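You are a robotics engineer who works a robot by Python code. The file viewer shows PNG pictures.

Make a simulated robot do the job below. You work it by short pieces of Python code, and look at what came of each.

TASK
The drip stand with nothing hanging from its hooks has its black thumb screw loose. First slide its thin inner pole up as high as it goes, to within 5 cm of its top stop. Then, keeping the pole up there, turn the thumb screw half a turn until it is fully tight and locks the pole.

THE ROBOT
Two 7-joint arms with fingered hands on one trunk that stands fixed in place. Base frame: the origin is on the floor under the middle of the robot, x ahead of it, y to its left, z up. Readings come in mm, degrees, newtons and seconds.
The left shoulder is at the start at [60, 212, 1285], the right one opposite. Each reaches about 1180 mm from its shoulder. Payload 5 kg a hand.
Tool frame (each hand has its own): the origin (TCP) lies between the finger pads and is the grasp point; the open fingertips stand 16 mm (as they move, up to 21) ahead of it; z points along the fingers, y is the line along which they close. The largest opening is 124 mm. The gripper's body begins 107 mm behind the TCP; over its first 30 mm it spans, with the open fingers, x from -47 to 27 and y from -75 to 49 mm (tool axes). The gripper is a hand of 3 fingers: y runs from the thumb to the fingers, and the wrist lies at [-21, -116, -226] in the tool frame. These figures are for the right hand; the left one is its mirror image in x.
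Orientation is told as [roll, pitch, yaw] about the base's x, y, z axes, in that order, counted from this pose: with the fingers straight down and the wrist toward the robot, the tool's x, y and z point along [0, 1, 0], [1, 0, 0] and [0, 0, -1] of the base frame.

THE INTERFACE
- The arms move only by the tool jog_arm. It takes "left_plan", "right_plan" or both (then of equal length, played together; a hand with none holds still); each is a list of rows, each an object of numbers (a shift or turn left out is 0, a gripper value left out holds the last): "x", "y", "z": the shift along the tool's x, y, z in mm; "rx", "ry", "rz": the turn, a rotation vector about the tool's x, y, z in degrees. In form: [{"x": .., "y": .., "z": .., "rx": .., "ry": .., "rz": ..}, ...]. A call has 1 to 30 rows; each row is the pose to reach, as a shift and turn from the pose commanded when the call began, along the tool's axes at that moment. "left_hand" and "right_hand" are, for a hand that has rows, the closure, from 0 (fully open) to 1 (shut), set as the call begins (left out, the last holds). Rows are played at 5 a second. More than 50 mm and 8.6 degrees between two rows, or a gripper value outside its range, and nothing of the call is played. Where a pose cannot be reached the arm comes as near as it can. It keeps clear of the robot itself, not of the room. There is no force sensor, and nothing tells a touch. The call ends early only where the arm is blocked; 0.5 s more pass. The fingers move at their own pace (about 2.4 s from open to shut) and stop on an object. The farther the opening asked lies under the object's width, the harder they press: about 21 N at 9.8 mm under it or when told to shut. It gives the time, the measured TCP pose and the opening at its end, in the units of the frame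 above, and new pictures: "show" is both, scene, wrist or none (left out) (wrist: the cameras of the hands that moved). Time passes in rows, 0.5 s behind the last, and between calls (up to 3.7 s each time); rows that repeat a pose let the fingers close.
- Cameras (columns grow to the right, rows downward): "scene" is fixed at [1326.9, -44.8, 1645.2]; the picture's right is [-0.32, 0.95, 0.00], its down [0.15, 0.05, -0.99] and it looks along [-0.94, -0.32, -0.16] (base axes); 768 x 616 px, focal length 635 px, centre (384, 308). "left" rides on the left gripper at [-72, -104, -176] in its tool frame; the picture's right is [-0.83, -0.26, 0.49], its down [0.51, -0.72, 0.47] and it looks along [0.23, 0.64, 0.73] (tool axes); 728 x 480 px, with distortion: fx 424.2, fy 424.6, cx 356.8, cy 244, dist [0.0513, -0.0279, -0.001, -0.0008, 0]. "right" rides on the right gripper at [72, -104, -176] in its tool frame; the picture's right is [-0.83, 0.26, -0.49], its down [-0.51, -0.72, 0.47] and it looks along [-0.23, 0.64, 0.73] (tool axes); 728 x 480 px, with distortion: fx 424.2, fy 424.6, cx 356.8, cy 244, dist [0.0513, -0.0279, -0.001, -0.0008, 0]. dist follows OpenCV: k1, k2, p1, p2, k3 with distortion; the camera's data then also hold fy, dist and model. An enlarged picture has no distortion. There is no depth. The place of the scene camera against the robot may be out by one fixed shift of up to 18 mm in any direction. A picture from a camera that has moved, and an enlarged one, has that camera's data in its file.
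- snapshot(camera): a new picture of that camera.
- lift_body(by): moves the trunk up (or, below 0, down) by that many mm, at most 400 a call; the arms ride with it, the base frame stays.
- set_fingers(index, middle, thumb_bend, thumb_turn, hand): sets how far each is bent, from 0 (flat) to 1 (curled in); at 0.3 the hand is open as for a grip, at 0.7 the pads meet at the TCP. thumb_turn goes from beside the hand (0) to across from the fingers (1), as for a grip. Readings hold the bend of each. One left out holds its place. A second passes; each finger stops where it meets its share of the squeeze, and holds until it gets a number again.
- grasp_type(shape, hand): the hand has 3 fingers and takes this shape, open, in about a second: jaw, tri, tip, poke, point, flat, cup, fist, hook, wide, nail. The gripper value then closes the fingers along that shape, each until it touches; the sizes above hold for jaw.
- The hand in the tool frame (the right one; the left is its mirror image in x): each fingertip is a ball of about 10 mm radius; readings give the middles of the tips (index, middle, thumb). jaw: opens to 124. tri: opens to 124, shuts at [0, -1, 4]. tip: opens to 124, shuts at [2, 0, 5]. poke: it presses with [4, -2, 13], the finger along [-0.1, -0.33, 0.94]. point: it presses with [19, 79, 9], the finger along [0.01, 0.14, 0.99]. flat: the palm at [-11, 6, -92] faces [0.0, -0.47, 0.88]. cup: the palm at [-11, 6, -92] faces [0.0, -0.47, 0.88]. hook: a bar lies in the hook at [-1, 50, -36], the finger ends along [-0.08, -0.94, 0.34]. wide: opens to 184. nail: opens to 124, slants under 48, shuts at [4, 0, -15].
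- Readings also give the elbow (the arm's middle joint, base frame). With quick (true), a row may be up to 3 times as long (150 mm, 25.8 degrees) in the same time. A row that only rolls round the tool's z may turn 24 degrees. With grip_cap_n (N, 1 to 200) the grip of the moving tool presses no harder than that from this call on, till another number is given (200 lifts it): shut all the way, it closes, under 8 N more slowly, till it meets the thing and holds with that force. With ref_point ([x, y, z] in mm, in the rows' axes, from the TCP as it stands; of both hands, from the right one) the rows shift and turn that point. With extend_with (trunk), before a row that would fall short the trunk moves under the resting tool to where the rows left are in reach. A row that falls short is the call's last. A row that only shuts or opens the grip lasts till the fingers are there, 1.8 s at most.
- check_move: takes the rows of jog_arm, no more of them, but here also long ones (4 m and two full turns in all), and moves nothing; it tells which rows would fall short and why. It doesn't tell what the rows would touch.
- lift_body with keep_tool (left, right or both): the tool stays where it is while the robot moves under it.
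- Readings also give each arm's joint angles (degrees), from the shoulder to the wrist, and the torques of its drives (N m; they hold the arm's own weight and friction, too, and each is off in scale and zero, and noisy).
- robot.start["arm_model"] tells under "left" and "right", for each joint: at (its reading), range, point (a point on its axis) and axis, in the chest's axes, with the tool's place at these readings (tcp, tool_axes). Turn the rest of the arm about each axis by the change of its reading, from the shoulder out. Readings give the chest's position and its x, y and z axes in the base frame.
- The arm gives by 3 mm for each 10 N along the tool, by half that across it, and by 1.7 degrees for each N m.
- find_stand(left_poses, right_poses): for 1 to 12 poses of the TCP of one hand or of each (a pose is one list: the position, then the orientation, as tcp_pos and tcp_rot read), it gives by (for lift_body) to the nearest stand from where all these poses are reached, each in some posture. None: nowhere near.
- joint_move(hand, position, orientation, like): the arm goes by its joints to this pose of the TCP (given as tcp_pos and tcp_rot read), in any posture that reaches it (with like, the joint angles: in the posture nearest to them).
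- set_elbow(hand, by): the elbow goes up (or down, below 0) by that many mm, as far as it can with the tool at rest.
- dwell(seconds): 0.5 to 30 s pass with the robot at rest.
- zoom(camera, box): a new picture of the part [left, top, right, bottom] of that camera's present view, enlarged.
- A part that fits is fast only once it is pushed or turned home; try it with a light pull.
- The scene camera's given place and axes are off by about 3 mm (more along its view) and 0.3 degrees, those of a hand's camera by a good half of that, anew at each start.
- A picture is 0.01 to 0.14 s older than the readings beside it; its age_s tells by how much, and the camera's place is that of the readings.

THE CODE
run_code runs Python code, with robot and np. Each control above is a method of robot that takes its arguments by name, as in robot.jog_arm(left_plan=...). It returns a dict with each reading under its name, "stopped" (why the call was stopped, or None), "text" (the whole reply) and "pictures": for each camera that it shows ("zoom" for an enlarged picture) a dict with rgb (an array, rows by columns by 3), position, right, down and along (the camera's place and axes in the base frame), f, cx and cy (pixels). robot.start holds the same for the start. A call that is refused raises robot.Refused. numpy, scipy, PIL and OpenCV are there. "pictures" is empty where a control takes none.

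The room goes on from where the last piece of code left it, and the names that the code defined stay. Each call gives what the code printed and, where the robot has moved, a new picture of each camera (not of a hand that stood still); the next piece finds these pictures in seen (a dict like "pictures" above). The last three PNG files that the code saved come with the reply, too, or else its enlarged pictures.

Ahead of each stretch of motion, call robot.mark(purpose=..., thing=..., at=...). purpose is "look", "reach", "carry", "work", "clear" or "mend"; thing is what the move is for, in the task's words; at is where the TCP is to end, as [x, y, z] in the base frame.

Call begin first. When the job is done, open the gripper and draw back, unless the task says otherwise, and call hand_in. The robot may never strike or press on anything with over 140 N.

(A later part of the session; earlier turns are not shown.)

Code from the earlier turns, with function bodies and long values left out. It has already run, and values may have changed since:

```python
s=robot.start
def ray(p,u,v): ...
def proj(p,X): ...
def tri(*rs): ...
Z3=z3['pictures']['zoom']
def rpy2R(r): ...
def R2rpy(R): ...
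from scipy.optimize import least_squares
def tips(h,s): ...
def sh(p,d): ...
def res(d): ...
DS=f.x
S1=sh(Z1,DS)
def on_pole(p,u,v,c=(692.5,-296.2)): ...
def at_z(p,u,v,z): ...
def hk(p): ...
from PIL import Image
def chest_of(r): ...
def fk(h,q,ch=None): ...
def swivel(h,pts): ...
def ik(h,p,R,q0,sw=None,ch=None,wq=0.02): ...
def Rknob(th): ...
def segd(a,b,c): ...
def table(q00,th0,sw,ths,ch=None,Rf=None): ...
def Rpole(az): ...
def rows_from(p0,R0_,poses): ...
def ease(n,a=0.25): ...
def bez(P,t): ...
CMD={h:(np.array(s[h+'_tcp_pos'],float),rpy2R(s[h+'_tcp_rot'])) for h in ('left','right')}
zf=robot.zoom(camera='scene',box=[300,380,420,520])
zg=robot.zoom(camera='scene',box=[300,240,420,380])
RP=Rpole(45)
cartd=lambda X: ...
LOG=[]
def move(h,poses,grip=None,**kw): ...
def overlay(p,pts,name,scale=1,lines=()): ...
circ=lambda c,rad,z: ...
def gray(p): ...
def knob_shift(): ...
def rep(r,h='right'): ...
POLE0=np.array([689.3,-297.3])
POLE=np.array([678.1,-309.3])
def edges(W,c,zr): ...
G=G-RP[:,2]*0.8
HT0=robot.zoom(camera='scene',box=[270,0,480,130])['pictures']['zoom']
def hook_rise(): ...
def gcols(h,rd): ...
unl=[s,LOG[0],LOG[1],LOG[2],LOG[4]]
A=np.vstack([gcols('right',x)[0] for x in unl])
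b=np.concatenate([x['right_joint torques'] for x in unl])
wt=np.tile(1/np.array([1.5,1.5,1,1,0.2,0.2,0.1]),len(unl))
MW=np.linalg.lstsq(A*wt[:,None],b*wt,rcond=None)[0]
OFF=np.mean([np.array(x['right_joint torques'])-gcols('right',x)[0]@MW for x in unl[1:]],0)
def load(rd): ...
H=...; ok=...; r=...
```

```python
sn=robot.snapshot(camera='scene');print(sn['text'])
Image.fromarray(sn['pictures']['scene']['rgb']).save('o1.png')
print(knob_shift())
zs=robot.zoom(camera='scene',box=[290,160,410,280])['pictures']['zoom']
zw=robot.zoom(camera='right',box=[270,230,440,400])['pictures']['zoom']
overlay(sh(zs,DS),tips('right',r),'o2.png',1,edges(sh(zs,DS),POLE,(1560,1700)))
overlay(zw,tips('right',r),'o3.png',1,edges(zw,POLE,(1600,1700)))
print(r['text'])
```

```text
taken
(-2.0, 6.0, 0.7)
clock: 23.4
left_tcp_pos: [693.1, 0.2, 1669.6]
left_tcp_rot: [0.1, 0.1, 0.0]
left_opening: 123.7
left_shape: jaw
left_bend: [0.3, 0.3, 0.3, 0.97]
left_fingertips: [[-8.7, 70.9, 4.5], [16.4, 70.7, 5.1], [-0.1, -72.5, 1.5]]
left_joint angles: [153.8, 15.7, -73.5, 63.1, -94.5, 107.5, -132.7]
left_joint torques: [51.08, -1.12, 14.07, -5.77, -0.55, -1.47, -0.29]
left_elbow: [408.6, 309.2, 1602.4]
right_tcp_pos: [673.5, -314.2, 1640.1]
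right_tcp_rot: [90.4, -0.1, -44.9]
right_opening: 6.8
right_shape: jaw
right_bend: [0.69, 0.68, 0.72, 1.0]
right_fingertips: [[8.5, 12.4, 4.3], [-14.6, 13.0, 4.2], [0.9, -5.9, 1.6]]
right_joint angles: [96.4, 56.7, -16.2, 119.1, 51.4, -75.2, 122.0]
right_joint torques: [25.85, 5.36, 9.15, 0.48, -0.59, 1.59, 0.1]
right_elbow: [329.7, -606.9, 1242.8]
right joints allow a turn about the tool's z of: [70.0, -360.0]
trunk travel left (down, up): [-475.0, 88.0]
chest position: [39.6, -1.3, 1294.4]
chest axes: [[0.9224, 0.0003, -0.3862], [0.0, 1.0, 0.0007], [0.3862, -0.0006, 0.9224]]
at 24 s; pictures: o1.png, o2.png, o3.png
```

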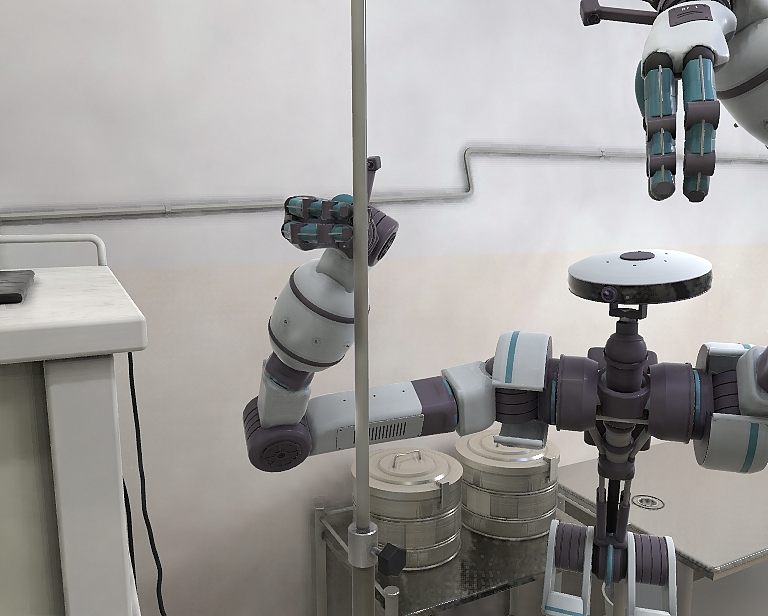

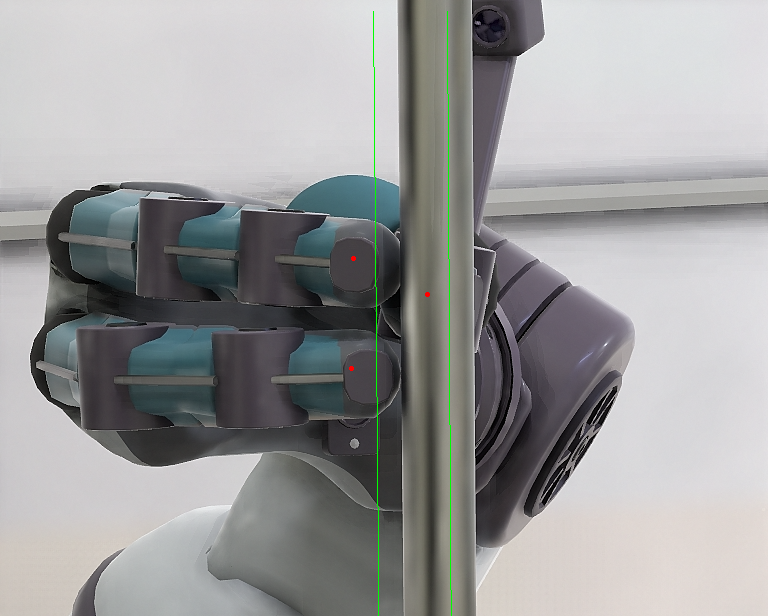

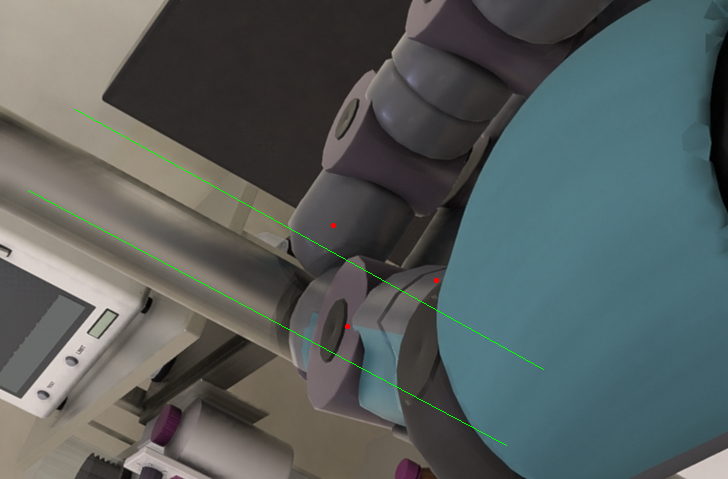

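```python
robot.mark(purpose='mend',thing='thin inner pole: open the fingers to grip anew',at=CMD['right'][0].round().tolist())
r=move('right',[CMD['right']],grip=0.72)
rep(r);print(r['clock'],load(r),hook_rise())
```

```text
z cmd 1636.0 err [-0.9  0.2  0.1] rot [90.0, 0.0, -45.0] open 34.7 tq [27.34, 7.81, 10.64, -0.06, -1.18, 1.55, 0.14] knob (-2.6, 6.5, 0.7)
24.9 (-0.8, [-1.5, None, -1.1, None, 0.6, -1.0, -0.7]) (np.float64(69.7), 259, 0.53)
at 25 s; pictures: scene, right, 082_zoom.png, 083_zoom.png
```

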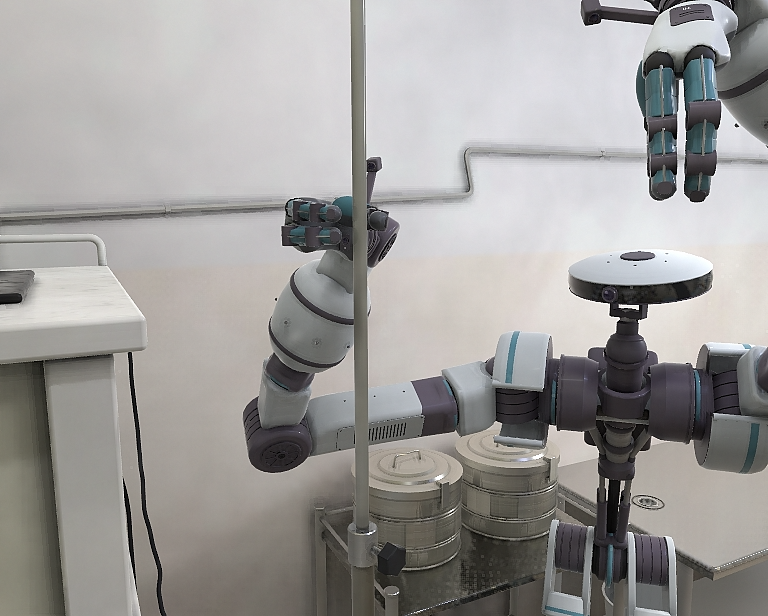

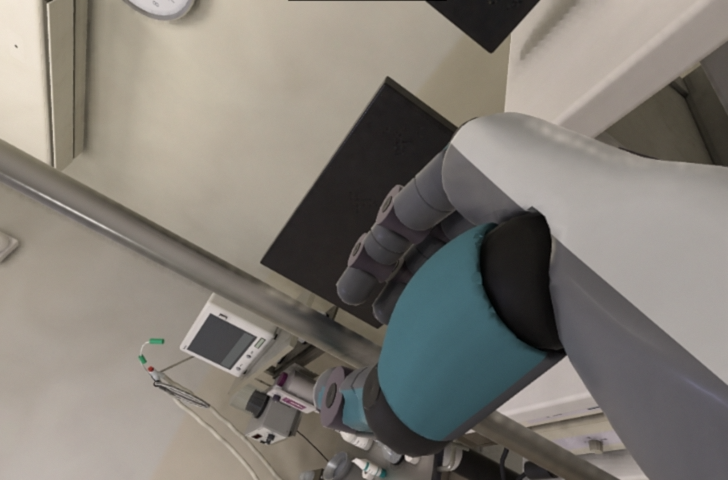

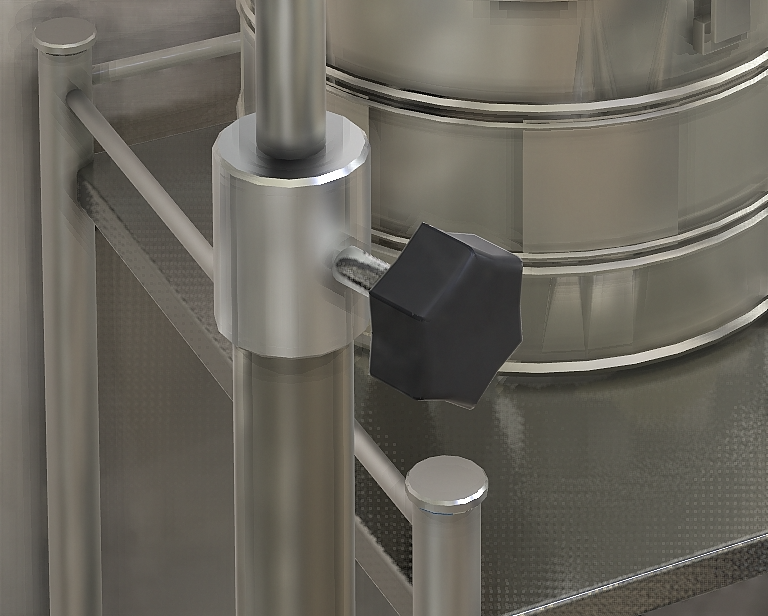

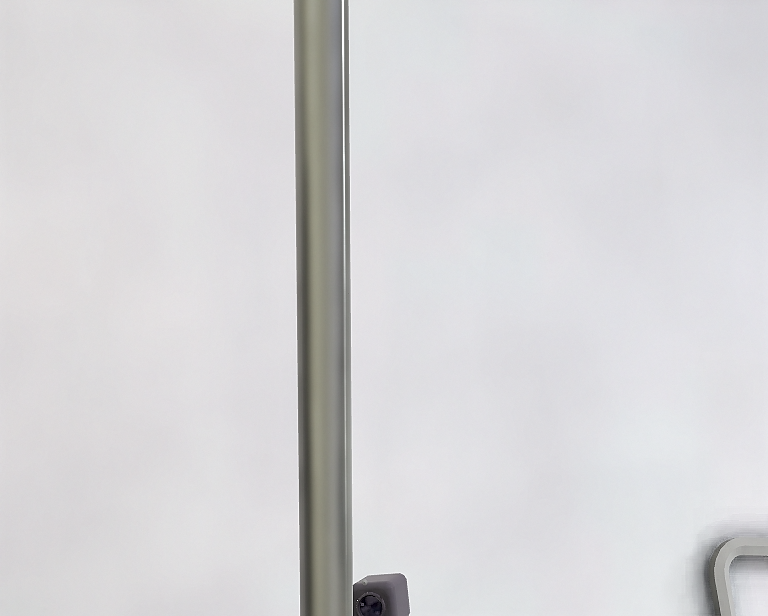

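```python
from scipy.ndimage import gaussian_filter,map_coordinates
def unwrap(Z,c,zs_,off=0):
    Zs=sh(Z,DS);v=np.r_[c,0]-Zs['position'];v[2]=0;v/=np.linalg.norm(v);n=np.array([-v[1],v[0],0])
    lat=np.linspace(-6.3,6.3,36);g=gray(Z)
    X=np.r_[c,0]+lat[None,:,None]*n+(-np.sqrt(7.5**2-lat**2))[None,:,None]*v+zs_[:,None,None]*np.array([0,0,1.])+off*n
    d=X-Zs['position'];dep=d@Zs['along'];u=Zs['cx']+Zs['f']*(d@Zs['right'])/dep;w=Zs['cy']+Zs['f']*(d@Zs['down'])/dep
    return map_coordinates(g,[w,u],order=1,cval=np.nan)
def strip(Zl,c):
    zs_=np.arange(1290,1850,0.5);U=np.full((len(zs_),36),np.nan)
    for Z in Zl:
        u=unwrap(Z,c,zs_);m=np.isnan(U)&~np.isnan(u);U[m]=u[m]
    return zs_,U
def pole_zooms(): return [robot.zoom(camera='scene',box=[300,t,420,t+110])['pictures']['zoom'] for t in (0,105,210,315,420)]
zc2=robot.zoom(camera='scene',box=[320,500,440,616])['pictures']['zoom']
POLE=at_z(sh(zc2,DS),291,147,1279.8)[:2];print(POLE)
zs_,U0=strip([zf['pictures']['zoom'],zg['pictures']['zoom'],Z3],POLE0)
ZL=pole_zooms();_,U1=strip(ZL,POLE)
def hp(U):
    m=~np.isnan(U);V=np.where(m,U,0)
    a=gaussian_filter(V,(2,1))/np.maximum(gaussian_filter(m*1.,(2,1)),1e-3);b=gaussian_filter(V,(30,1))/np.maximum(gaussian_filter(m*1.,(30,1)),1e-3)
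    return np.where(m,np.clip(a-b,-6,6),0)
def corr(Ua,Ub,rng_=range(-20,520)):
    a,b=hp(Ua),hp(Ub);o=[]
    for k in rng_:
        A=a[:len(a)-k] if k>=0 else a[-k:];B=b[k:] if k>=0 else b[:k]
        o.append((A*B).sum()/np.sqrt((A*A).sum()*(B*B).sum()))
    o=np.array(o);pk=[i for i in range(1,len(o)-1) if o[i]>o[i-1] and o[i]>o[i+1]]
    return [(list(rng_)[i]*0.5,round(float(o[i]),2)) for i in sorted(pk,key=lambda i:-o[i])[:5]]
print(corr(U0,U1))
im=np.hstack([np.nan_to_num(U0),np.nan_to_num(U1),hp(U0)*20+128,hp(U1)*20+128])[::-1]
Image.fromarray(np.clip(im,0,255).astype(np.uint8)).resize((144*3,1120)).save('o1.png')
```

```text
[ 679.55820596 -302.64179139]
[(-4.5, 0.3), (146.0, 0.13), (198.0, 0.1), (69.0, 0.08), (259.0, 0.08)]
at 25 s; pictures: o1.png
```

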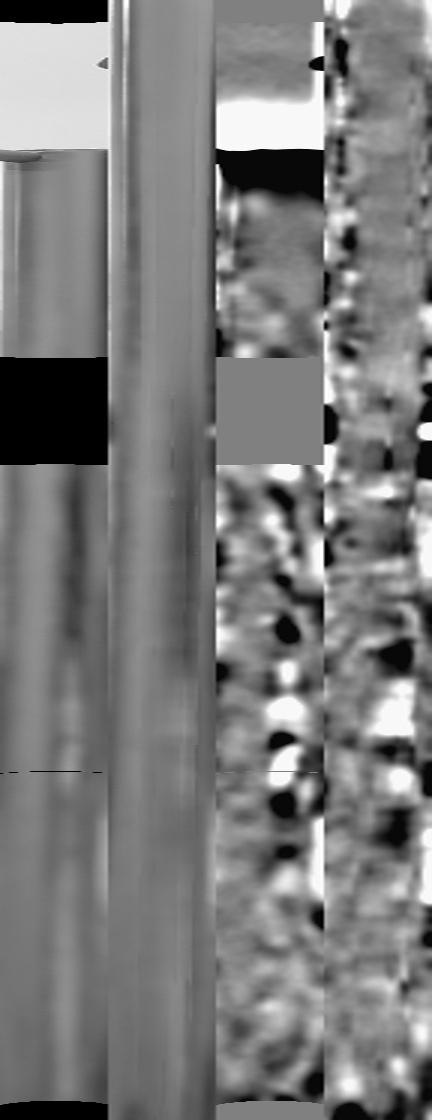

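```python
zs=robot.zoom(camera='scene',box=[290,160,410,280])['pictures']['zoom']
zw=robot.zoom(camera='right',box=[240,230,410,400])['pictures']['zoom']
overlay(sh(zs,DS),tips('right',r),'o2.png',1,edges(sh(zs,DS),POLE,(1560,1700)))
overlay(zw,tips('right',r),'o3.png',1,edges(zw,POLE,(1600,1700)))
print(RP.T@(np.r_[POLE,1636]-np.array(r['right_tcp_pos'])))
```

```text
[-0.1        -2.89913968 10.05252314]
at 25 s; pictures: o2.png, o3.png
```

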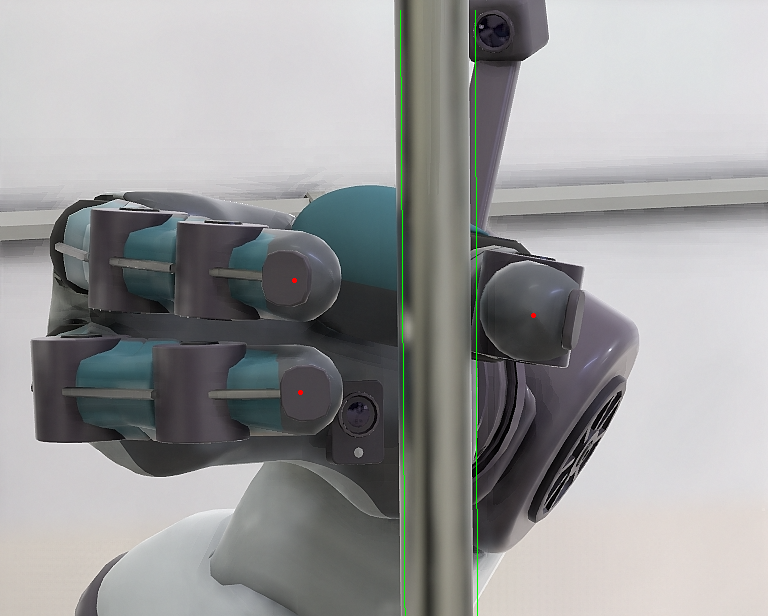

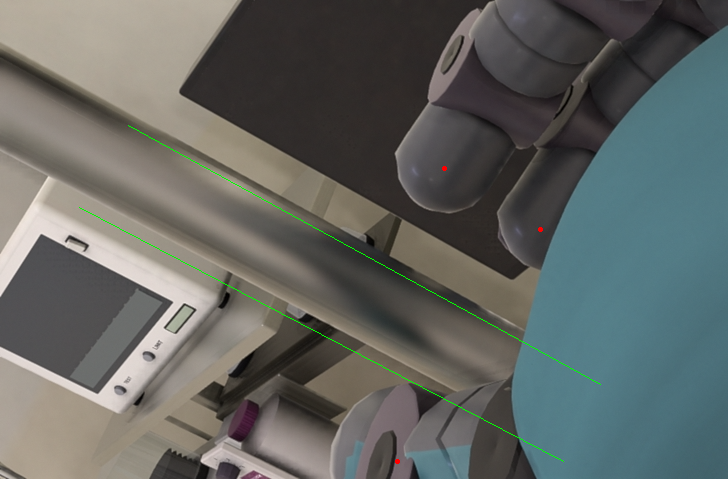

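```python
POLE=np.array([680.0,-303.9])
G=np.r_[POLE,1636.]-RP[:,2]*2.3
robot.mark(purpose='mend',thing='thin inner pole: grip anew',at=G.round().tolist())
pa=CMD['right'][0].copy()
r=move('right',[(pa+(G-pa)*t,RP) for t in (0.6,1)])
rep(r);print(r['clock'],RP.T@(np.r_[POLE,1636]-np.array(r['right_tcp_pos'])))
zs=robot.zoom(camera='scene',box=[290,160,410,280])['pictures']['zoom']
zw=robot.zoom(camera='right',box=[240,230,410,400])['pictures']['zoom']
overlay(sh(zs,DS),tips('right',r),'o2.png',1,edges(sh(zs,DS),POLE,(1560,1700)))
overlay(zw,tips('right',r),'o3.png',1,edges(zw,POLE,(1600,1700)))
```

```text
z cmd 1636.0 err [-0.7  0.3  1.1] rot [90.0, 0.1, -45.0] open 34.7 tq [27.18, 7.08, 11.16, -0.27, -1.11, 1.76, 0.16] knob (-2.6, 6.5, 0.7)
25.7 [-1.1         0.70710678  2.54558441]
at 26 s; pictures: scene, right, o2.png, o3.png
```

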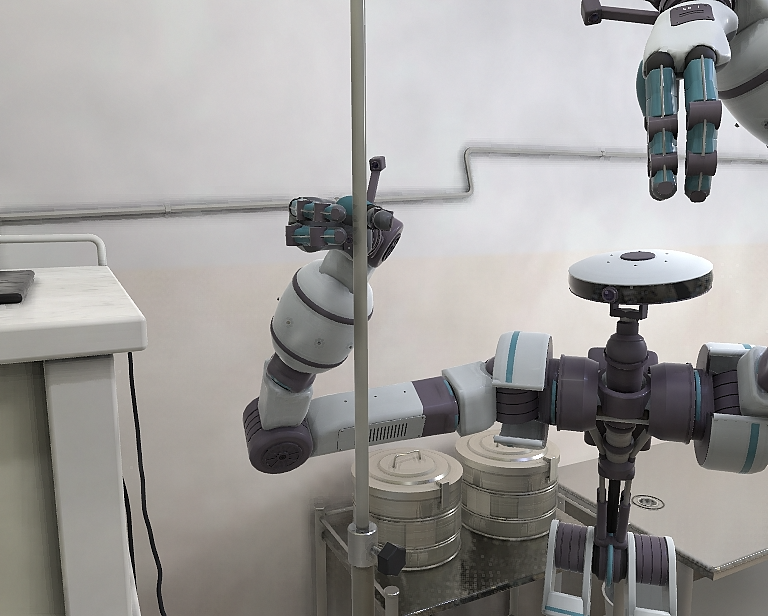

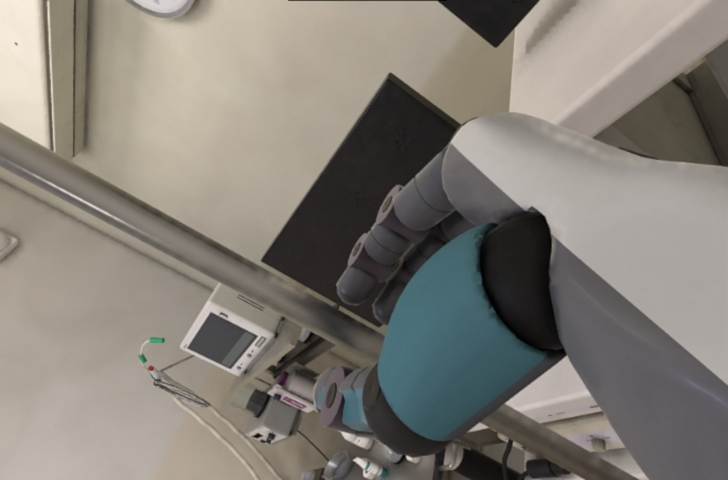

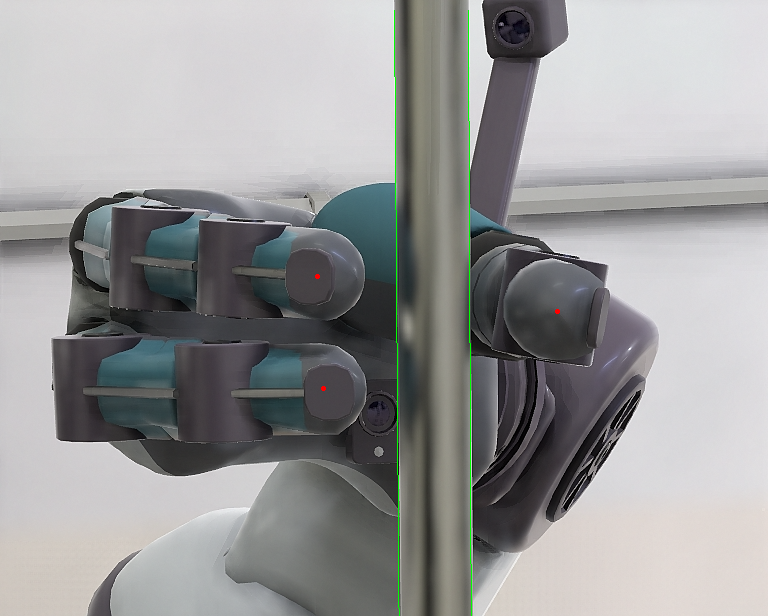

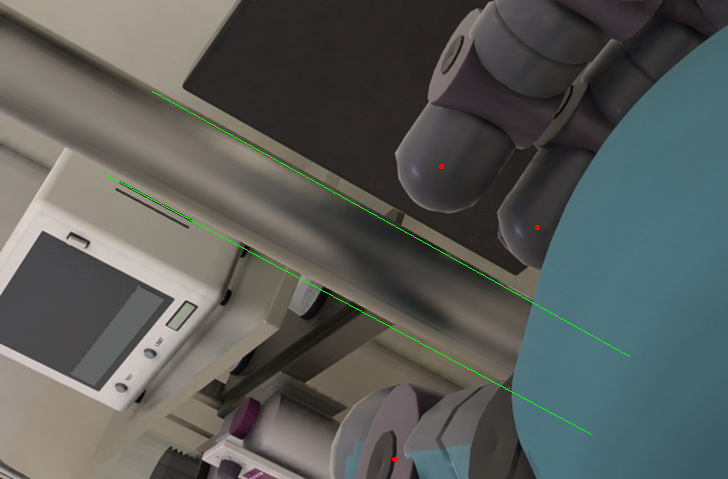

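```python
ZL2=pole_zooms()
robot.mark(purpose='reach',thing='thin inner pole of the empty drip stand',at=G.round().tolist())
r=move('right',[(G,RP)]*4,grip=1.0)
rep(r);print(r['clock'],load(r),r['right_fingertips'])
ZL3=pole_zooms()
_,U2=strip(ZL2,POLE);_,U3=strip(ZL3,POLE);_,U1=strip(ZL,POLE)
print(corr(U2,U1,range(-20,200)),corr(U3,U2,range(-20,200)))
im=np.hstack([np.nan_to_num(U1),np.nan_to_num(U2),np.nan_to_num(U3),hp(U1)*20+128,hp(U2)*20+128,hp(U3)*20+128])[::-1]
Image.fromarray(np.clip(im,0,255).astype(np.uint8)).resize((216*3,1120)).save('o1.png')
```

```text
z cmd 1636.0 err [ 1.5 -0.2 -0.1] rot [90.0, 0.1, -45.0] open 12.4 tq [30.66, 6.12, 12.09, 0.97, -1.26, 2.32, 0.24] knob (-2.6, 6.5, 0.69)
28.5 (2.3, [3.2, None, 2.0, None, 1.2, 2.7, 1.6]) [[9.0, 15.3, 3.9], [-14.6, 14.6, 5.6], [-0.1, -14.2, 3.3]]
[(0.0, 0.96), (84.5, 0.05), (98.0, 0.04), (60.0, -0.08), (46.5, -0.09)] [(-0.5, 0.72), (89.0, 0.09), (48.5, -0.17)]
at 29 s; pictures: scene, right, o1.png
```

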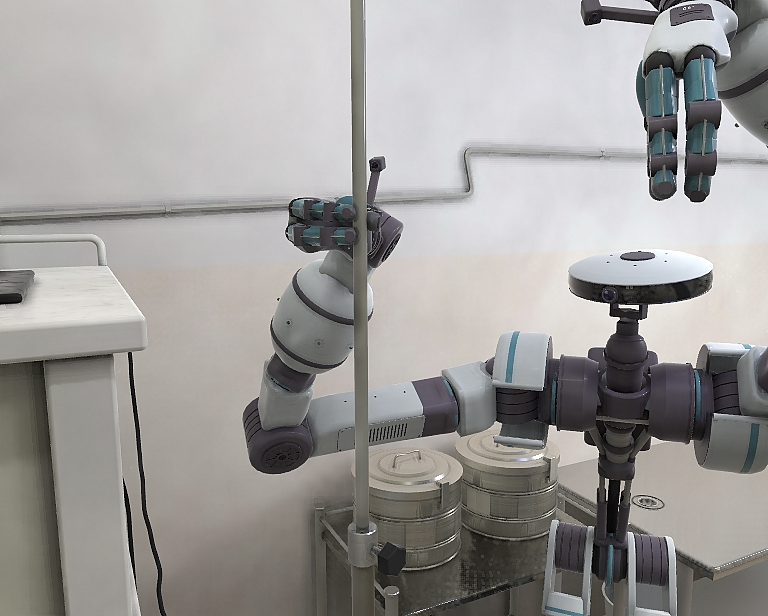

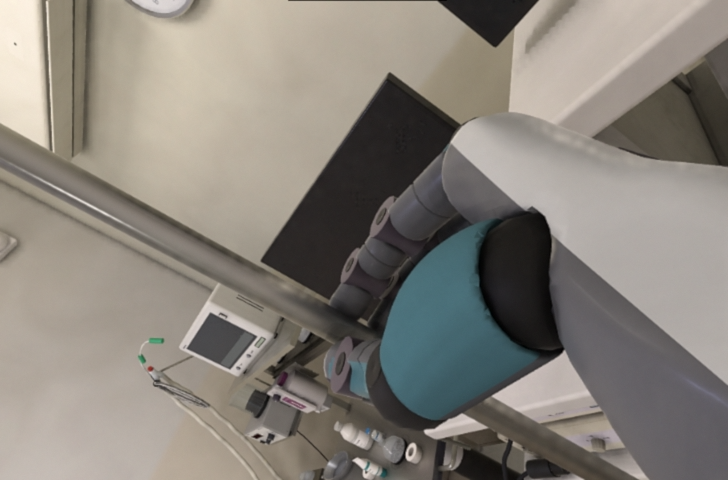

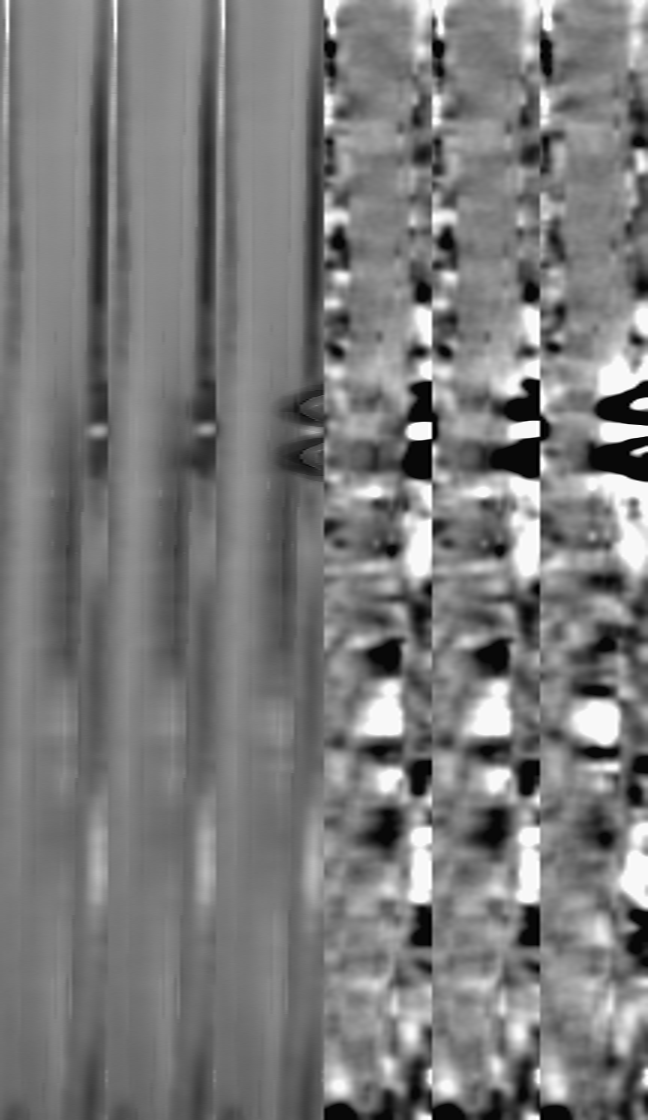

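```python
robot.mark(purpose='work',thing='slide the thin inner pole up against its top stop',at=(G+[0,0,10]).round().tolist())
H=0
for i in range(5):
    H+=4
    r=move('right',[(G+[0,0,H],RP)])
    L=load(r);k=knob_shift()
    print(H,r['clock'],L,r['right_opening'],k,(np.array(r['right_tcp_pos'])-CMD['right'][0]).round(1),r['right_tcp_rot'],r['right_fingertips'])
    if L[0]>15 or r['right_opening']<9 or abs(k[1]-6.5)>1.2: break
```

```text
4 29.1 (10.1, [9.0, None, 11.4, None, 10.2, 9.7, 11.4]) 12.3 (-2.6, 6.5, 0.69) [-0.3  0.3 -3.4] [89.9, 0.2, -45.0] [[9.0, 15.3, 3.9], [-14.6, 14.6, 5.6], [-0.7, -13.6, 3.6]]
8 29.8 (15.3, [13.1, None, 17.2, None, 17.3, 14.8, 15.1]) 12.4 (-2.6, 6.5, 0.69) [-0.3  0.  -2.7] [89.9, 0.3, -45.0] [[8.8, 14.1, 4.3], [-14.6, 14.6, 5.6], [-4.4, -15.5, 2.0]]
at 30 s; pictures: scene, right, 112_zoom.png, 114_zoom.png
```

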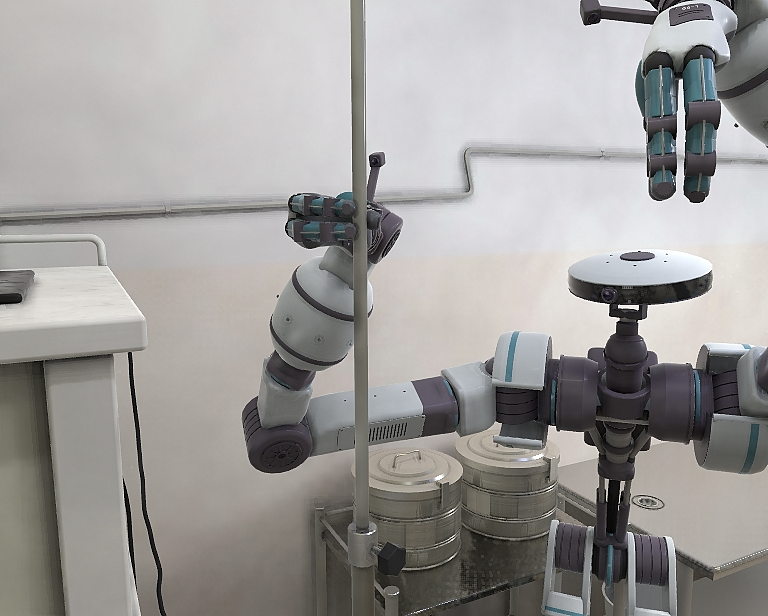

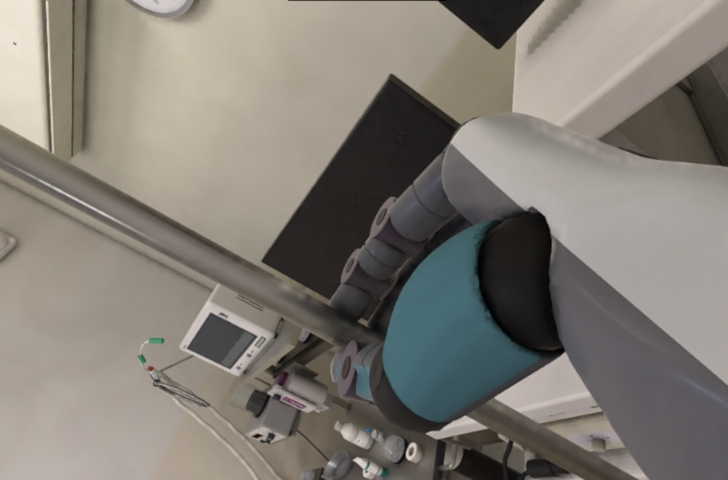

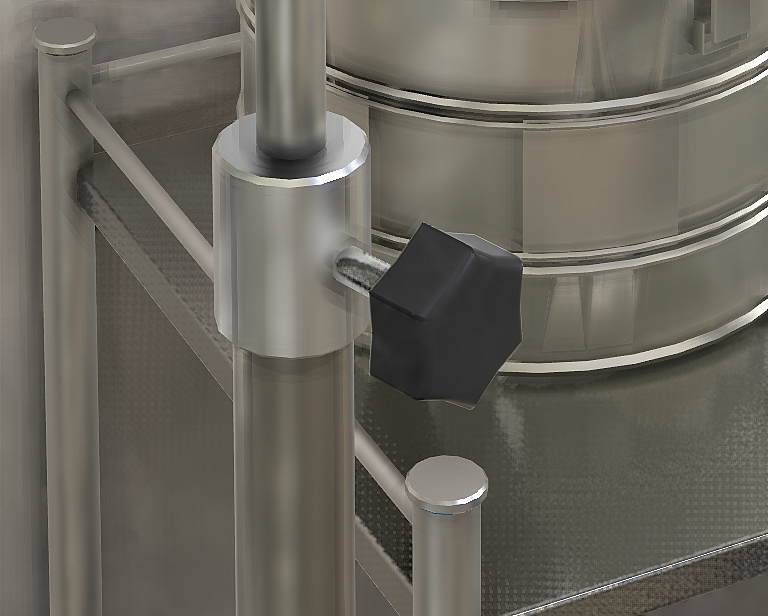

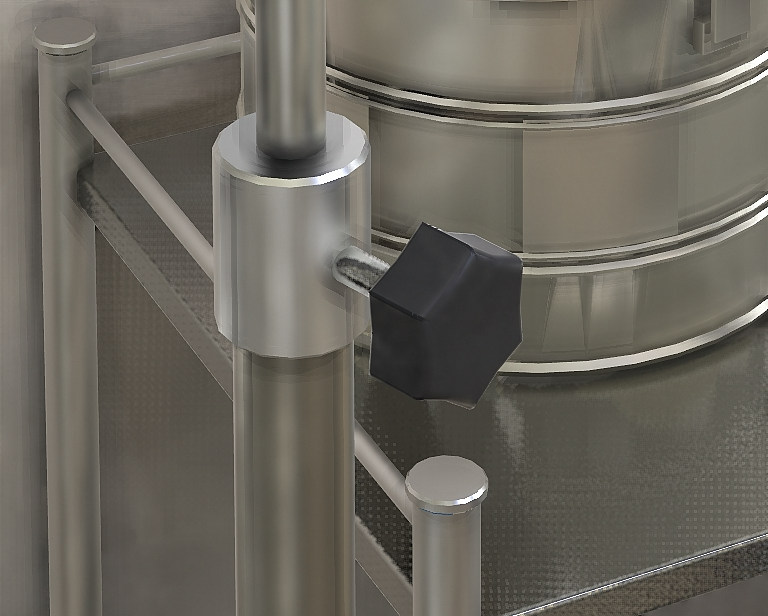

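```python
ZL4=pole_zooms();_,U4=strip(ZL4,POLE)
def corr2(Ua,Ub,z0,z1,ks):
    a,b=hp(Ua),hp(Ub);i0,i1=int((z0-1290)*2),int((z1-1290)*2);o=[]
    for k in ks:
        A=a[i0:i1];B=b[i0+k:i1+k];o.append((A*B).sum()/np.sqrt((A*A).sum()*(B*B).sum()))
    return np.round(o,2)
ks=list(range(-4,17,2));print([k/2 for k in ks])
for z0,z1 in ((1300,1400),(1400,1580),(1690,1830)): print(z0,corr2(U3,U4,z0,z1,ks))
# control: the known 18.6 mm rise earlier
import glob
Za=dict(HT0);Zb=dict(HT0);Zb['rgb']=np.array(Image.open(glob.glob('**/055_zoom.png',recursive=True)[0]).convert('RGB'))
_,Ua=strip([Za],np.array([678.3,-310.3]));_,Ub=strip([Zb],np.array([678.3,-310.0]))
ks=list(range(0,50,4));print([k/2 for k in ks]);print(corr2(Ua,Ub,1705,1755,ks))
im=np.hstack([hp(U3)*20+128,hp(U4)*20+128,hp(Ua)*20+128,hp(Ub)*20+128])[::-1][:420]
Image.fromarray(np.clip(im,0,255).astype(np.uint8)).resize((144*5,840)).save('o1.png')
```

```text
[-2.0, -1.0, 0.0, 1.0, 2.0, 3.0, 4.0, 5.0, 6.0, 7.0, 8.0]
1300 [0.93 0.97 0.98 0.96 0.91 0.83 0.75 0.66 0.57 0.49 0.41]
1400 [0.9  0.95 0.96 0.93 0.86 0.76 0.67 0.57 0.49 0.41 0.36]
1690 [0.9  0.96 0.97 0.94 0.87 0.78 0.68 0.57 0.47 0.38 0.29]
[0.0, 2.0, 4.0, 6.0, 8.0, 10.0, 12.0, 14.0, 16.0, 18.0, 20.0, 22.0, 24.0]
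[0.02 0.07 0.11 0.16 0.22 0.29 0.34 0.39 0.43 0.47 0.5  0.52 0.52]
at 30 s; pictures: o1.png
```

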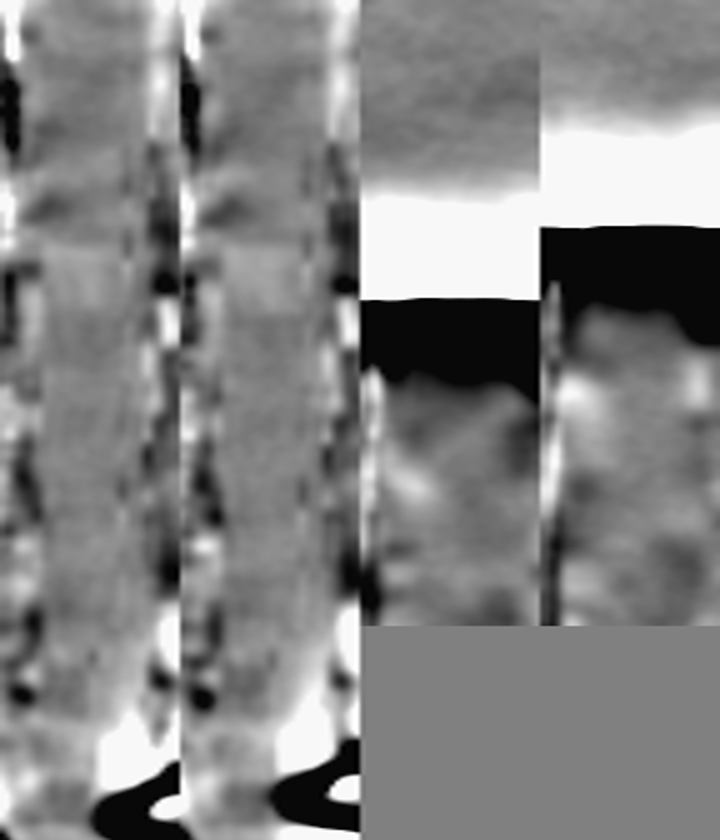

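```python
def knob_pts(c,az,zk,rk=18.,d0=40.,d1=54.3,ph=0.):
    a=np.array([np.cos(az),np.sin(az),0]);side=np.array([np.sin(az),-np.cos(az),0]);up=np.array([0,0,1.]);C=np.r_[c,zk]
    return {(f,g):C+a*d+rk*(np.cos(np.radians(g+ph))*side+np.sin(np.radians(g+ph))*up) for f,d in (('i',d0),('o',d1)) for g in (30,90,150,210,270,330)}
oA={('i',90):(433,249),('i',30):(381,319),('i',330):(380,401),('o',90):(487,276),('o',30):(436,346),('o',330):(428,429),('o',270):(487,436),('o',210):(534,366),('o',150):(535,285)}
oB={('i',90):(423,222),('i',30):(370,292),('i',330):(370,374),('o',90):(476,249),('o',30):(425,319),('o',330):(418,400),('o',270):(475,408),('o',210):(522,339),('o',150):(523,260)}
oR={('i',30):(361,194),('o',30):(333,161),('i',90):(311,199),('o',90):(285,164)}
zc3=robot.zoom(camera='scene',box=[320,500,440,616])['pictures']['zoom'];SB=sh(zc3,DS)
def rs(p):
    azA,azB,zk,rk,d0,d1,ph=p;A=knob_pts(POLE0,azA,zk,rk,d0,d1,ph);B=knob_pts(np.array([679.56,-302.64]),azB,zk,rk,d0,d1,ph)
    return np.concatenate([proj(S1,A[k])-v for k,v in oA.items()]+[proj(SB,B[k])-v for k,v in oB.items()])
f=least_squares(rs,[1.14,1.14,1260,18,40,54,0]);print(np.degrees(f.x[:2]),f.x[2:],np.abs(f.fun).max(),f.fun.std())
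KP=f.x
KAZ=f.x[1];KA=np.array([np.cos(KAZ),np.sin(KAZ),0]);KC=np.r_[679.56,-302.64,f.x[2]]+KA*(f.x[4]+f.x[5])/2;print(KC)
CH=chest_of(r)
for sw in (10,25): print(sw);table([80,-2,-26,87,74,-92,111],30,sw,list(range(0,241,30)))
```

```text
[65.81141677 65.32702353] [1.25874756e+03 1.83450817e+01 3.97806627e+01 5.46777311e+01
 3.13715545e-01] 5.51198477168748 1.5972696775676603
[ 699.27528653 -259.7225849  1258.74756397]
10
   (0, [83, -11, -18, 77, 74, -113, 131], 0.0, 10, [481, 108, 1080], 277, 155)
   (30, [76, -9, -19, 89, 66, -99, 109], 0.0, 10, [456, 127, 1029], 277, 155)
   (60, [69, -7, -20, 96, 64, -81, 85], 0.0, 10, [424, 144, 981], 279, 158)
   (90, [63, -5, -22, 97, 71, -62, 54], 0.0, 10, [395, 154, 947], 281, 159)
   (120, [62, -5, -22, 91, 94, -50, 11], 0.0, 10, [384, 153, 938], 281, 159)
   (150, [65, -7, -23, 79, 121, -56, -37], 0.0, 10, [400, 139, 956], 282, 160)
   (180, [71, -10, -22, 65, 135, -75, -72], 0.0, 10, [433, 115, 1001], 284, 162)
   (210, [81, -13, -20, 50, 137, -97, -100], 0.0, 10, [469, 90, 1068], 289, 166)
   (240, [90, -14, -22, 39, 133, -114, -129], 1.5, 14, [497, 80, 1137], 287, 165)
25
   (0, [86, -3, -30, 77, 86, -103, 133], 0.0, 25, [500, 169, 1100], 241, 122)
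   (30, [80, 0, -30, 89, 77, -89, 113], 0.0, 25, [479, 197, 1052], 242, 126)
   (60, [73, 3, -31, 96, 72, -70, 89], 0.0, 25, [449, 218, 1006], 250, 134)
   (90, [68, 4, -32, 97, 79, -50, 58], 0.0, 25, [422, 229, 972], 255, 138)
   (120, [67, 4, -33, 91, 106, -39, 8], 0.0, 25, [413, 223, 961], 255, 137)
   (150, [69, 1, -34, 79, 137, -49, -44], 0.0, 25, [426, 200, 976], 254, 134)
   (180, [75, -3, -34, 65, 150, -70, -79], 0.0, 25, [455, 165, 1018], 256, 135)
   (210, [83, -8, -33, 50, 150, -93, -105], 0.0, 25, [485, 127, 1080], 264, 142)
   (240, [92, -12, -31, 38, 141, -112, -132], 0.0, 25, [505, 97, 1147], 274, 152)
at 30 s; pictures: 121_zoom.png
```

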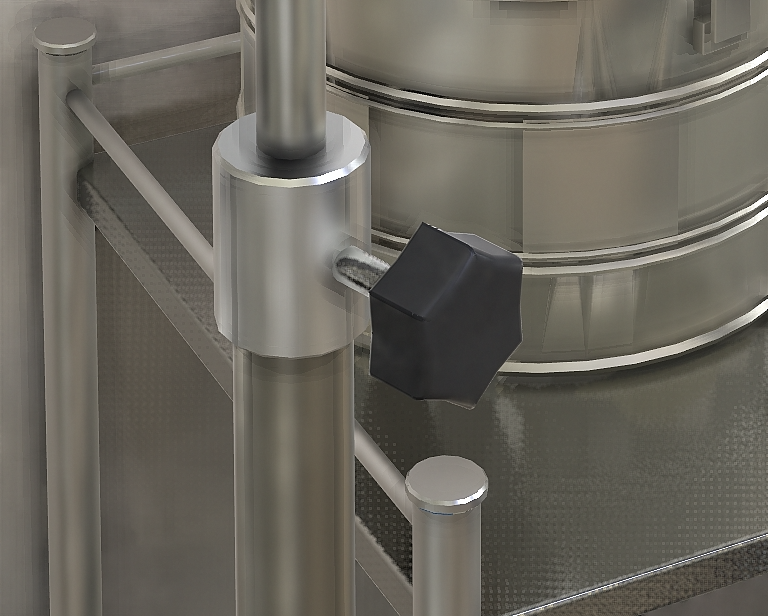

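```python
qL=np.array(r['left_joint angles'])
HP=[np.array(x,float) for x in ([0,91,15],[0,-83,15],[-72,-104,-176],[0,60,-100],[0,-90,-110],[0,0,0])]
def sim(qa,qb,n=14):
    for t in np.linspace(0,1,n):
        q=qa+(qb-qa)*t;p,R,pts,_=fk('left',q)
        hp_=[p+R@x for x in HP]
        d1=min(np.linalg.norm(x[:2]-POLE) for x in hp_)
        d2=min(np.linalg.norm(x[:2]-(748,281)) for x in hp_);d3=min(np.linalg.norm(x[:2]-(697,170)) for x in hp_)
        print(round(t,2),p.round(),'z',R[:,2].round(2),'el',pts[3].round(),'wr',pts[5].round(),'pole',round(d1),'hand-st2',round(d2),round(d3),'fore',round(segd(pts[3],pts[5],(748,281))),round(segd(pts[3],pts[5],(697,170))))
PK=KC+KA*70
qT,e=ik('left',PK,Rknob(30),np.array([80,-2,-26,87,74,-92,111.]),15,wq=0.002);print(qT.round(),e)
sim(qL,qT)
```

```text
[ 78.  -2. -19.  87.  74. -98. 107.] 5.715346439074713e-06
0.0 [ 695.    2. 1670.] z [-0. -0. -1.] el [ 408.  308. 1603.] wr [ 579.   23. 1895.] pole 250 hand-st2 279 168 fore 277 176
0.08 [ 691. -125. 1652.] z [-0.14 -0.45 -0.88] el [ 438.  298. 1569.] wr [ 607.    5. 1855.] pole 180 hand-st2 366 251 fore 260 160
0.15 [ 661. -222. 1676.] z [-0.35 -0.78 -0.52] el [ 465.  288. 1532.] wr [ 631.  -11. 1814.] pole 79 hand-st2 403 283 fore 244 145
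0.23 [ 638. -273. 1731.] z [-0.48 -0.88  0.03] el [ 489.  279. 1492.] wr [ 651.  -22. 1773.] pole 24 hand-st2 380 264 fore 229 132
0.31 [ 647. -277. 1792.] z [-0.35 -0.75  0.56] el [ 508.  269. 1450.] wr [ 669.  -31. 1733.] pole 43 hand-st2 361 253 fore 217 120
0.38 [ 695. -250. 1829.] z [ 0.02 -0.5   0.86] el [ 523.  260. 1405.] wr [ 685.  -35. 1693.] pole 32 hand-st2 362 262 fore 208 110
0.46 [ 770. -215. 1821.] z [ 0.49 -0.3   0.82] el [ 533.  250. 1360.] wr [ 699.  -37. 1654.] pole 55 hand-st2 379 279 fore 202 102
0.54 [ 847. -188. 1765.] z [ 0.84 -0.26  0.48] el [ 538.  241. 1313.] wr [ 711.  -35. 1614.] pole 113 hand-st2 381 286 fore 199 97
0.62 [ 902. -179. 1674.] z [ 0.92 -0.38  0.03] el [ 539.  232. 1266.] wr [ 723.  -29. 1573.] pole 182 hand-st2 389 297 fore 199 94
0.69 [ 923. -186. 1568.] z [ 0.73 -0.6  -0.33] el [ 535.  223. 1219.] wr [ 733.  -21. 1532.] pole 182 hand-st2 396 296 fore 202 92
0.77 [ 908. -200. 1467.] z [ 0.37 -0.8  -0.47] el [ 526.  214. 1172.] wr [ 741.   -9. 1489.] pole 189 hand-st2 386 276 fore 206 93
0.85 [ 864. -212. 1380.] z [ 0.01 -0.92 -0.39] el [ 512.  205. 1126.] wr [ 748.    5. 1444.] pole 129 hand-st2 358 254 fore 210 93
0.92 [ 801. -212. 1311.] z [-0.26 -0.95 -0.2 ] el [ 494.  196. 1082.] wr [ 752.   22. 1397.] pole 100 hand-st2 338 244 fore 212 92
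1.0 [ 728. -196. 1259.] z [-0.42 -0.91 -0.  ] el [ 471.  188. 1040.] wr [ 753.   41. 1348.] pole 112 hand-st2 328 240 fore 211 89
at 30 s; pictures: none, as the robot has not moved
```

```python
ST2=(725,285);BAG=(708,195)
def fore_clear(pts,c):
    E,Wr=pts[3],pts[5]
    return round(min(np.linalg.norm((E+(Wr-E)*t)[:2]-c)-rad for t,rad in ((0,55),(0.2,45),(0.4,60),(0.55,70),(0.7,65),(0.85,45),(1,45))))
def show(q,tag=''):
    p,R,pts,_=fk('left',q);hp_=[p+R@x for x in HP]
    print(tag,q.round().astype(int),p.round(),'sw',round(swivel('left',pts)),'el',pts[3].round(),'wr',pts[5].round(),'pole',round(min(np.linalg.norm(x[:2]-POLE) for x in hp_)),'hand-bag',round(min(np.linalg.norm(x[:2]-BAG) for x in hp_)),'fore',fore_clear(pts,ST2),fore_clear(pts,BAG))
for th,sw,back in ((0,22,50),):
    PK=KC+KA*back
    qT,e=ik('left',PK,Rknob(th),np.array([86,-5,-25,75,-98,107,-49.]),sw,wq=0.002);print(e)
    for t in np.linspace(0,1,13): show(qL+(qT-qL)*t,round(t,2))
    q=qT.copy()
    for th2 in list(range(0,121,10))+list(range(110,-1,-30)):
        q,e=ik('left',KC,Rknob(th2),q,wq=0.05);show(q,(th2,round(e,1)))
```

```text
3.4782878609289387e-06
0.0 [ 154   16  -73   63  -94  108 -133] [ 695.    2. 1670.] sw 89 el [ 408.  308. 1603.] wr [ 579.   23. 1895.] pole 250 hand-bag 194 fore 190 135
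0.08 [ 148   14  -69   64  -94  108 -126] [ 708.  -34. 1626.] sw 84 el [ 438.  297. 1570.] wr [ 610.    7. 1857.] pole 221 hand-bag 228 fore 173 115
0.17 [ 143   13  -65   65  -94  108 -119] [ 716.  -66. 1583.] sw 79 el [ 464.  286. 1534.] wr [ 637.   -7. 1818.] pole 199 hand-bag 252 fore 161 95
0.25 [ 137   11  -61   66  -94  108 -112] [ 721.  -96. 1543.] sw 74 el [ 487.  276. 1496.] wr [ 661.  -18. 1778.] pole 183 hand-bag 269 fore 151 79
0.33 [ 131   10  -57   67  -94  108 -105] [ 723. -123. 1506.] sw 68 el [ 506.  265. 1455.] wr [ 684.  -27. 1738.] pole 173 hand-bag 285 fore 141 68
0.42 [126   8 -53  68 -94 108 -98] [ 723. -147. 1470.] sw 63 el [ 521.  254. 1413.] wr [ 704.  -32. 1697.] pole 147 hand-bag 299 fore 135 61
0.5 [120   7 -49  69 -94 108 -91] [ 722. -167. 1437.] sw 57 el [ 532.  244. 1369.] wr [ 723.  -35. 1655.] pole 124 hand-bag 310 fore 132 57
0.58 [114   6 -45  71 -94 108 -84] [ 721. -184. 1406.] sw 51 el [ 538.  234. 1323.] wr [ 739.  -35. 1612.] pole 106 hand-bag 318 fore 131 53
0.67 [109   4 -41  72 -94 108 -77] [ 720. -197. 1377.] sw 45 el [ 540.  223. 1278.] wr [ 754.  -33. 1568.] pole 91 hand-bag 323 fore 132 51
0.75 [103   3 -37  73 -94 108 -70] [ 719. -206. 1348.] sw 39 el [ 537.  213. 1232.] wr [ 768.  -28. 1523.] pole 80 hand-bag 325 fore 134 51
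0.83 [ 97   1 -33  74 -94 108 -63] [ 719. -212. 1319.] sw 34 el [ 529.  203. 1187.] wr [ 779.  -21. 1475.] pole 74 hand-bag 324 fore 136 52
0.92 [ 92   0 -29  75 -94 108 -56] [ 719. -215. 1290.] sw 28 el [ 517.  194. 1142.] wr [ 788.  -12. 1426.] pole 75 hand-bag 321 fore 140 52
1.0 [ 86  -2 -25  76 -94 107 -49] [ 720. -214. 1259.] sw 22 el [ 501.  184. 1099.] wr [ 795.   -0. 1375.] pole 83 hand-bag 315 fore 142 51
(0, np.float64(0.0)) [ 85  -5 -27  77 -96 105 -47] [ 699. -260. 1259.] sw 22 el [ 497.  158. 1095.] wr [ 774.  -46. 1375.] pole 33 hand-bag 350 fore 179 90
(10, np.float64(0.0)) [ 83  -3 -28  82 -99 101 -54] [ 699. -260. 1259.] sw 22 el [ 491.  168. 1080.] wr [ 756.  -38. 1369.] pole 36 hand-bag 336 fore 177 87
(20, np.float64(0.0)) [  81   -2  -28   86 -102   96  -61] [ 699. -260. 1259.] sw 22 el [ 483.  176. 1063.] wr [ 739.  -30. 1360.] pole 44 hand-bag 322 fore 174 87
(30, np.float64(0.0)) [  79   -2  -28   89 -105   91  -68] [ 699. -260. 1259.] sw 22 el [ 474.  183. 1046.] wr [ 724.  -23. 1348.] pole 48 hand-bag 308 fore 173 88
(40, np.float64(0.0)) [  76   -1  -28   92 -108   85  -75] [ 699. -260. 1259.] sw 21 el [ 464.  188. 1028.] wr [ 711.  -17. 1334.] pole 48 hand-bag 295 fore 174 91
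(50, np.float64(0.0)) [  74   -1  -27   94 -110   80  -83] [ 699. -260. 1259.] sw 21 el [ 453.  191. 1011.] wr [ 700.  -12. 1317.] pole 48 hand-bag 283 fore 177 96
(60, np.float64(0.0)) [  71    0  -27   96 -111   74  -92] [ 699. -260. 1259.] sw 20 el [440. 192. 994.] wr [ 693.   -9. 1298.] pole 48 hand-bag 273 fore 180 102
(70, np.float64(0.0)) [  69   -1  -26   97 -111   68 -102] [ 699. -260. 1259.] sw 18 el [428. 190. 979.] wr [ 688.   -6. 1278.] pole 48 hand-bag 264 fore 185 108
(80, np.float64(0.0)) [  67   -1  -26   97 -109   63 -112] [ 699. -260. 1259.] sw 17 el [415. 186. 965.] wr [ 686.   -6. 1258.] pole 48 hand-bag 258 fore 190 111
(90, np.float64(0.0)) [  65   -2  -25   96 -107   58 -125] [ 699. -260. 1259.] sw 15 el [403. 179. 953.] wr [ 688.   -7. 1237.] pole 48 hand-bag 253 fore 196 115
(100, np.float64(0.0)) [  63   -4  -23   95 -102   55 -138] [ 699. -260. 1259.] sw 12 el [393. 167. 944.] wr [ 693.   -9. 1218.] pole 48 hand-bag 250 fore 202 119
(110, np.float64(0.0)) [  62   -6  -22   93  -96   53 -154] [ 699. -260. 1259.] sw 9 el [383. 150. 937.] wr [ 701.  -12. 1199.] pole 48 hand-bag 248 fore 210 124
(120, np.float64(0.0)) [  61   -9  -19   91  -90   54 -169] [ 699. -260. 1259.] sw 5 el [375. 129. 934.] wr [ 712.  -17. 1182.] pole 48 hand-bag 247 fore 218 129
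(110, np.float64(0.0)) [  61   -7  -21   93  -97   54 -154] [ 699. -260. 1259.] sw 8 el [381. 144. 936.] wr [ 701.  -12. 1199.] pole 48 hand-bag 248 fore 212 126
(80, np.float64(0.0)) [  65   -4  -22   97 -112   66 -114] [ 699. -260. 1259.] sw 12 el [406. 162. 958.] wr [ 686.   -6. 1258.] pole 48 hand-bag 258 fore 201 119
(50, np.float64(0.0)) [  72   -4  -24   94 -113   83  -85] [ 699. -260. 1259.] sw 16 el [ 445.  168. 1003.] wr [ 700.  -12. 1317.] pole 48 hand-bag 283 fore 187 106
(20, np.float64(0.0)) [  80   -5  -24   86 -106   99  -62] [ 699. -260. 1259.] sw 18 el [ 477.  155. 1055.] wr [ 739.  -30. 1360.] pole 44 hand-bag 322 fore 184 96
at 30 s; pictures: none, as the robot has not moved
```

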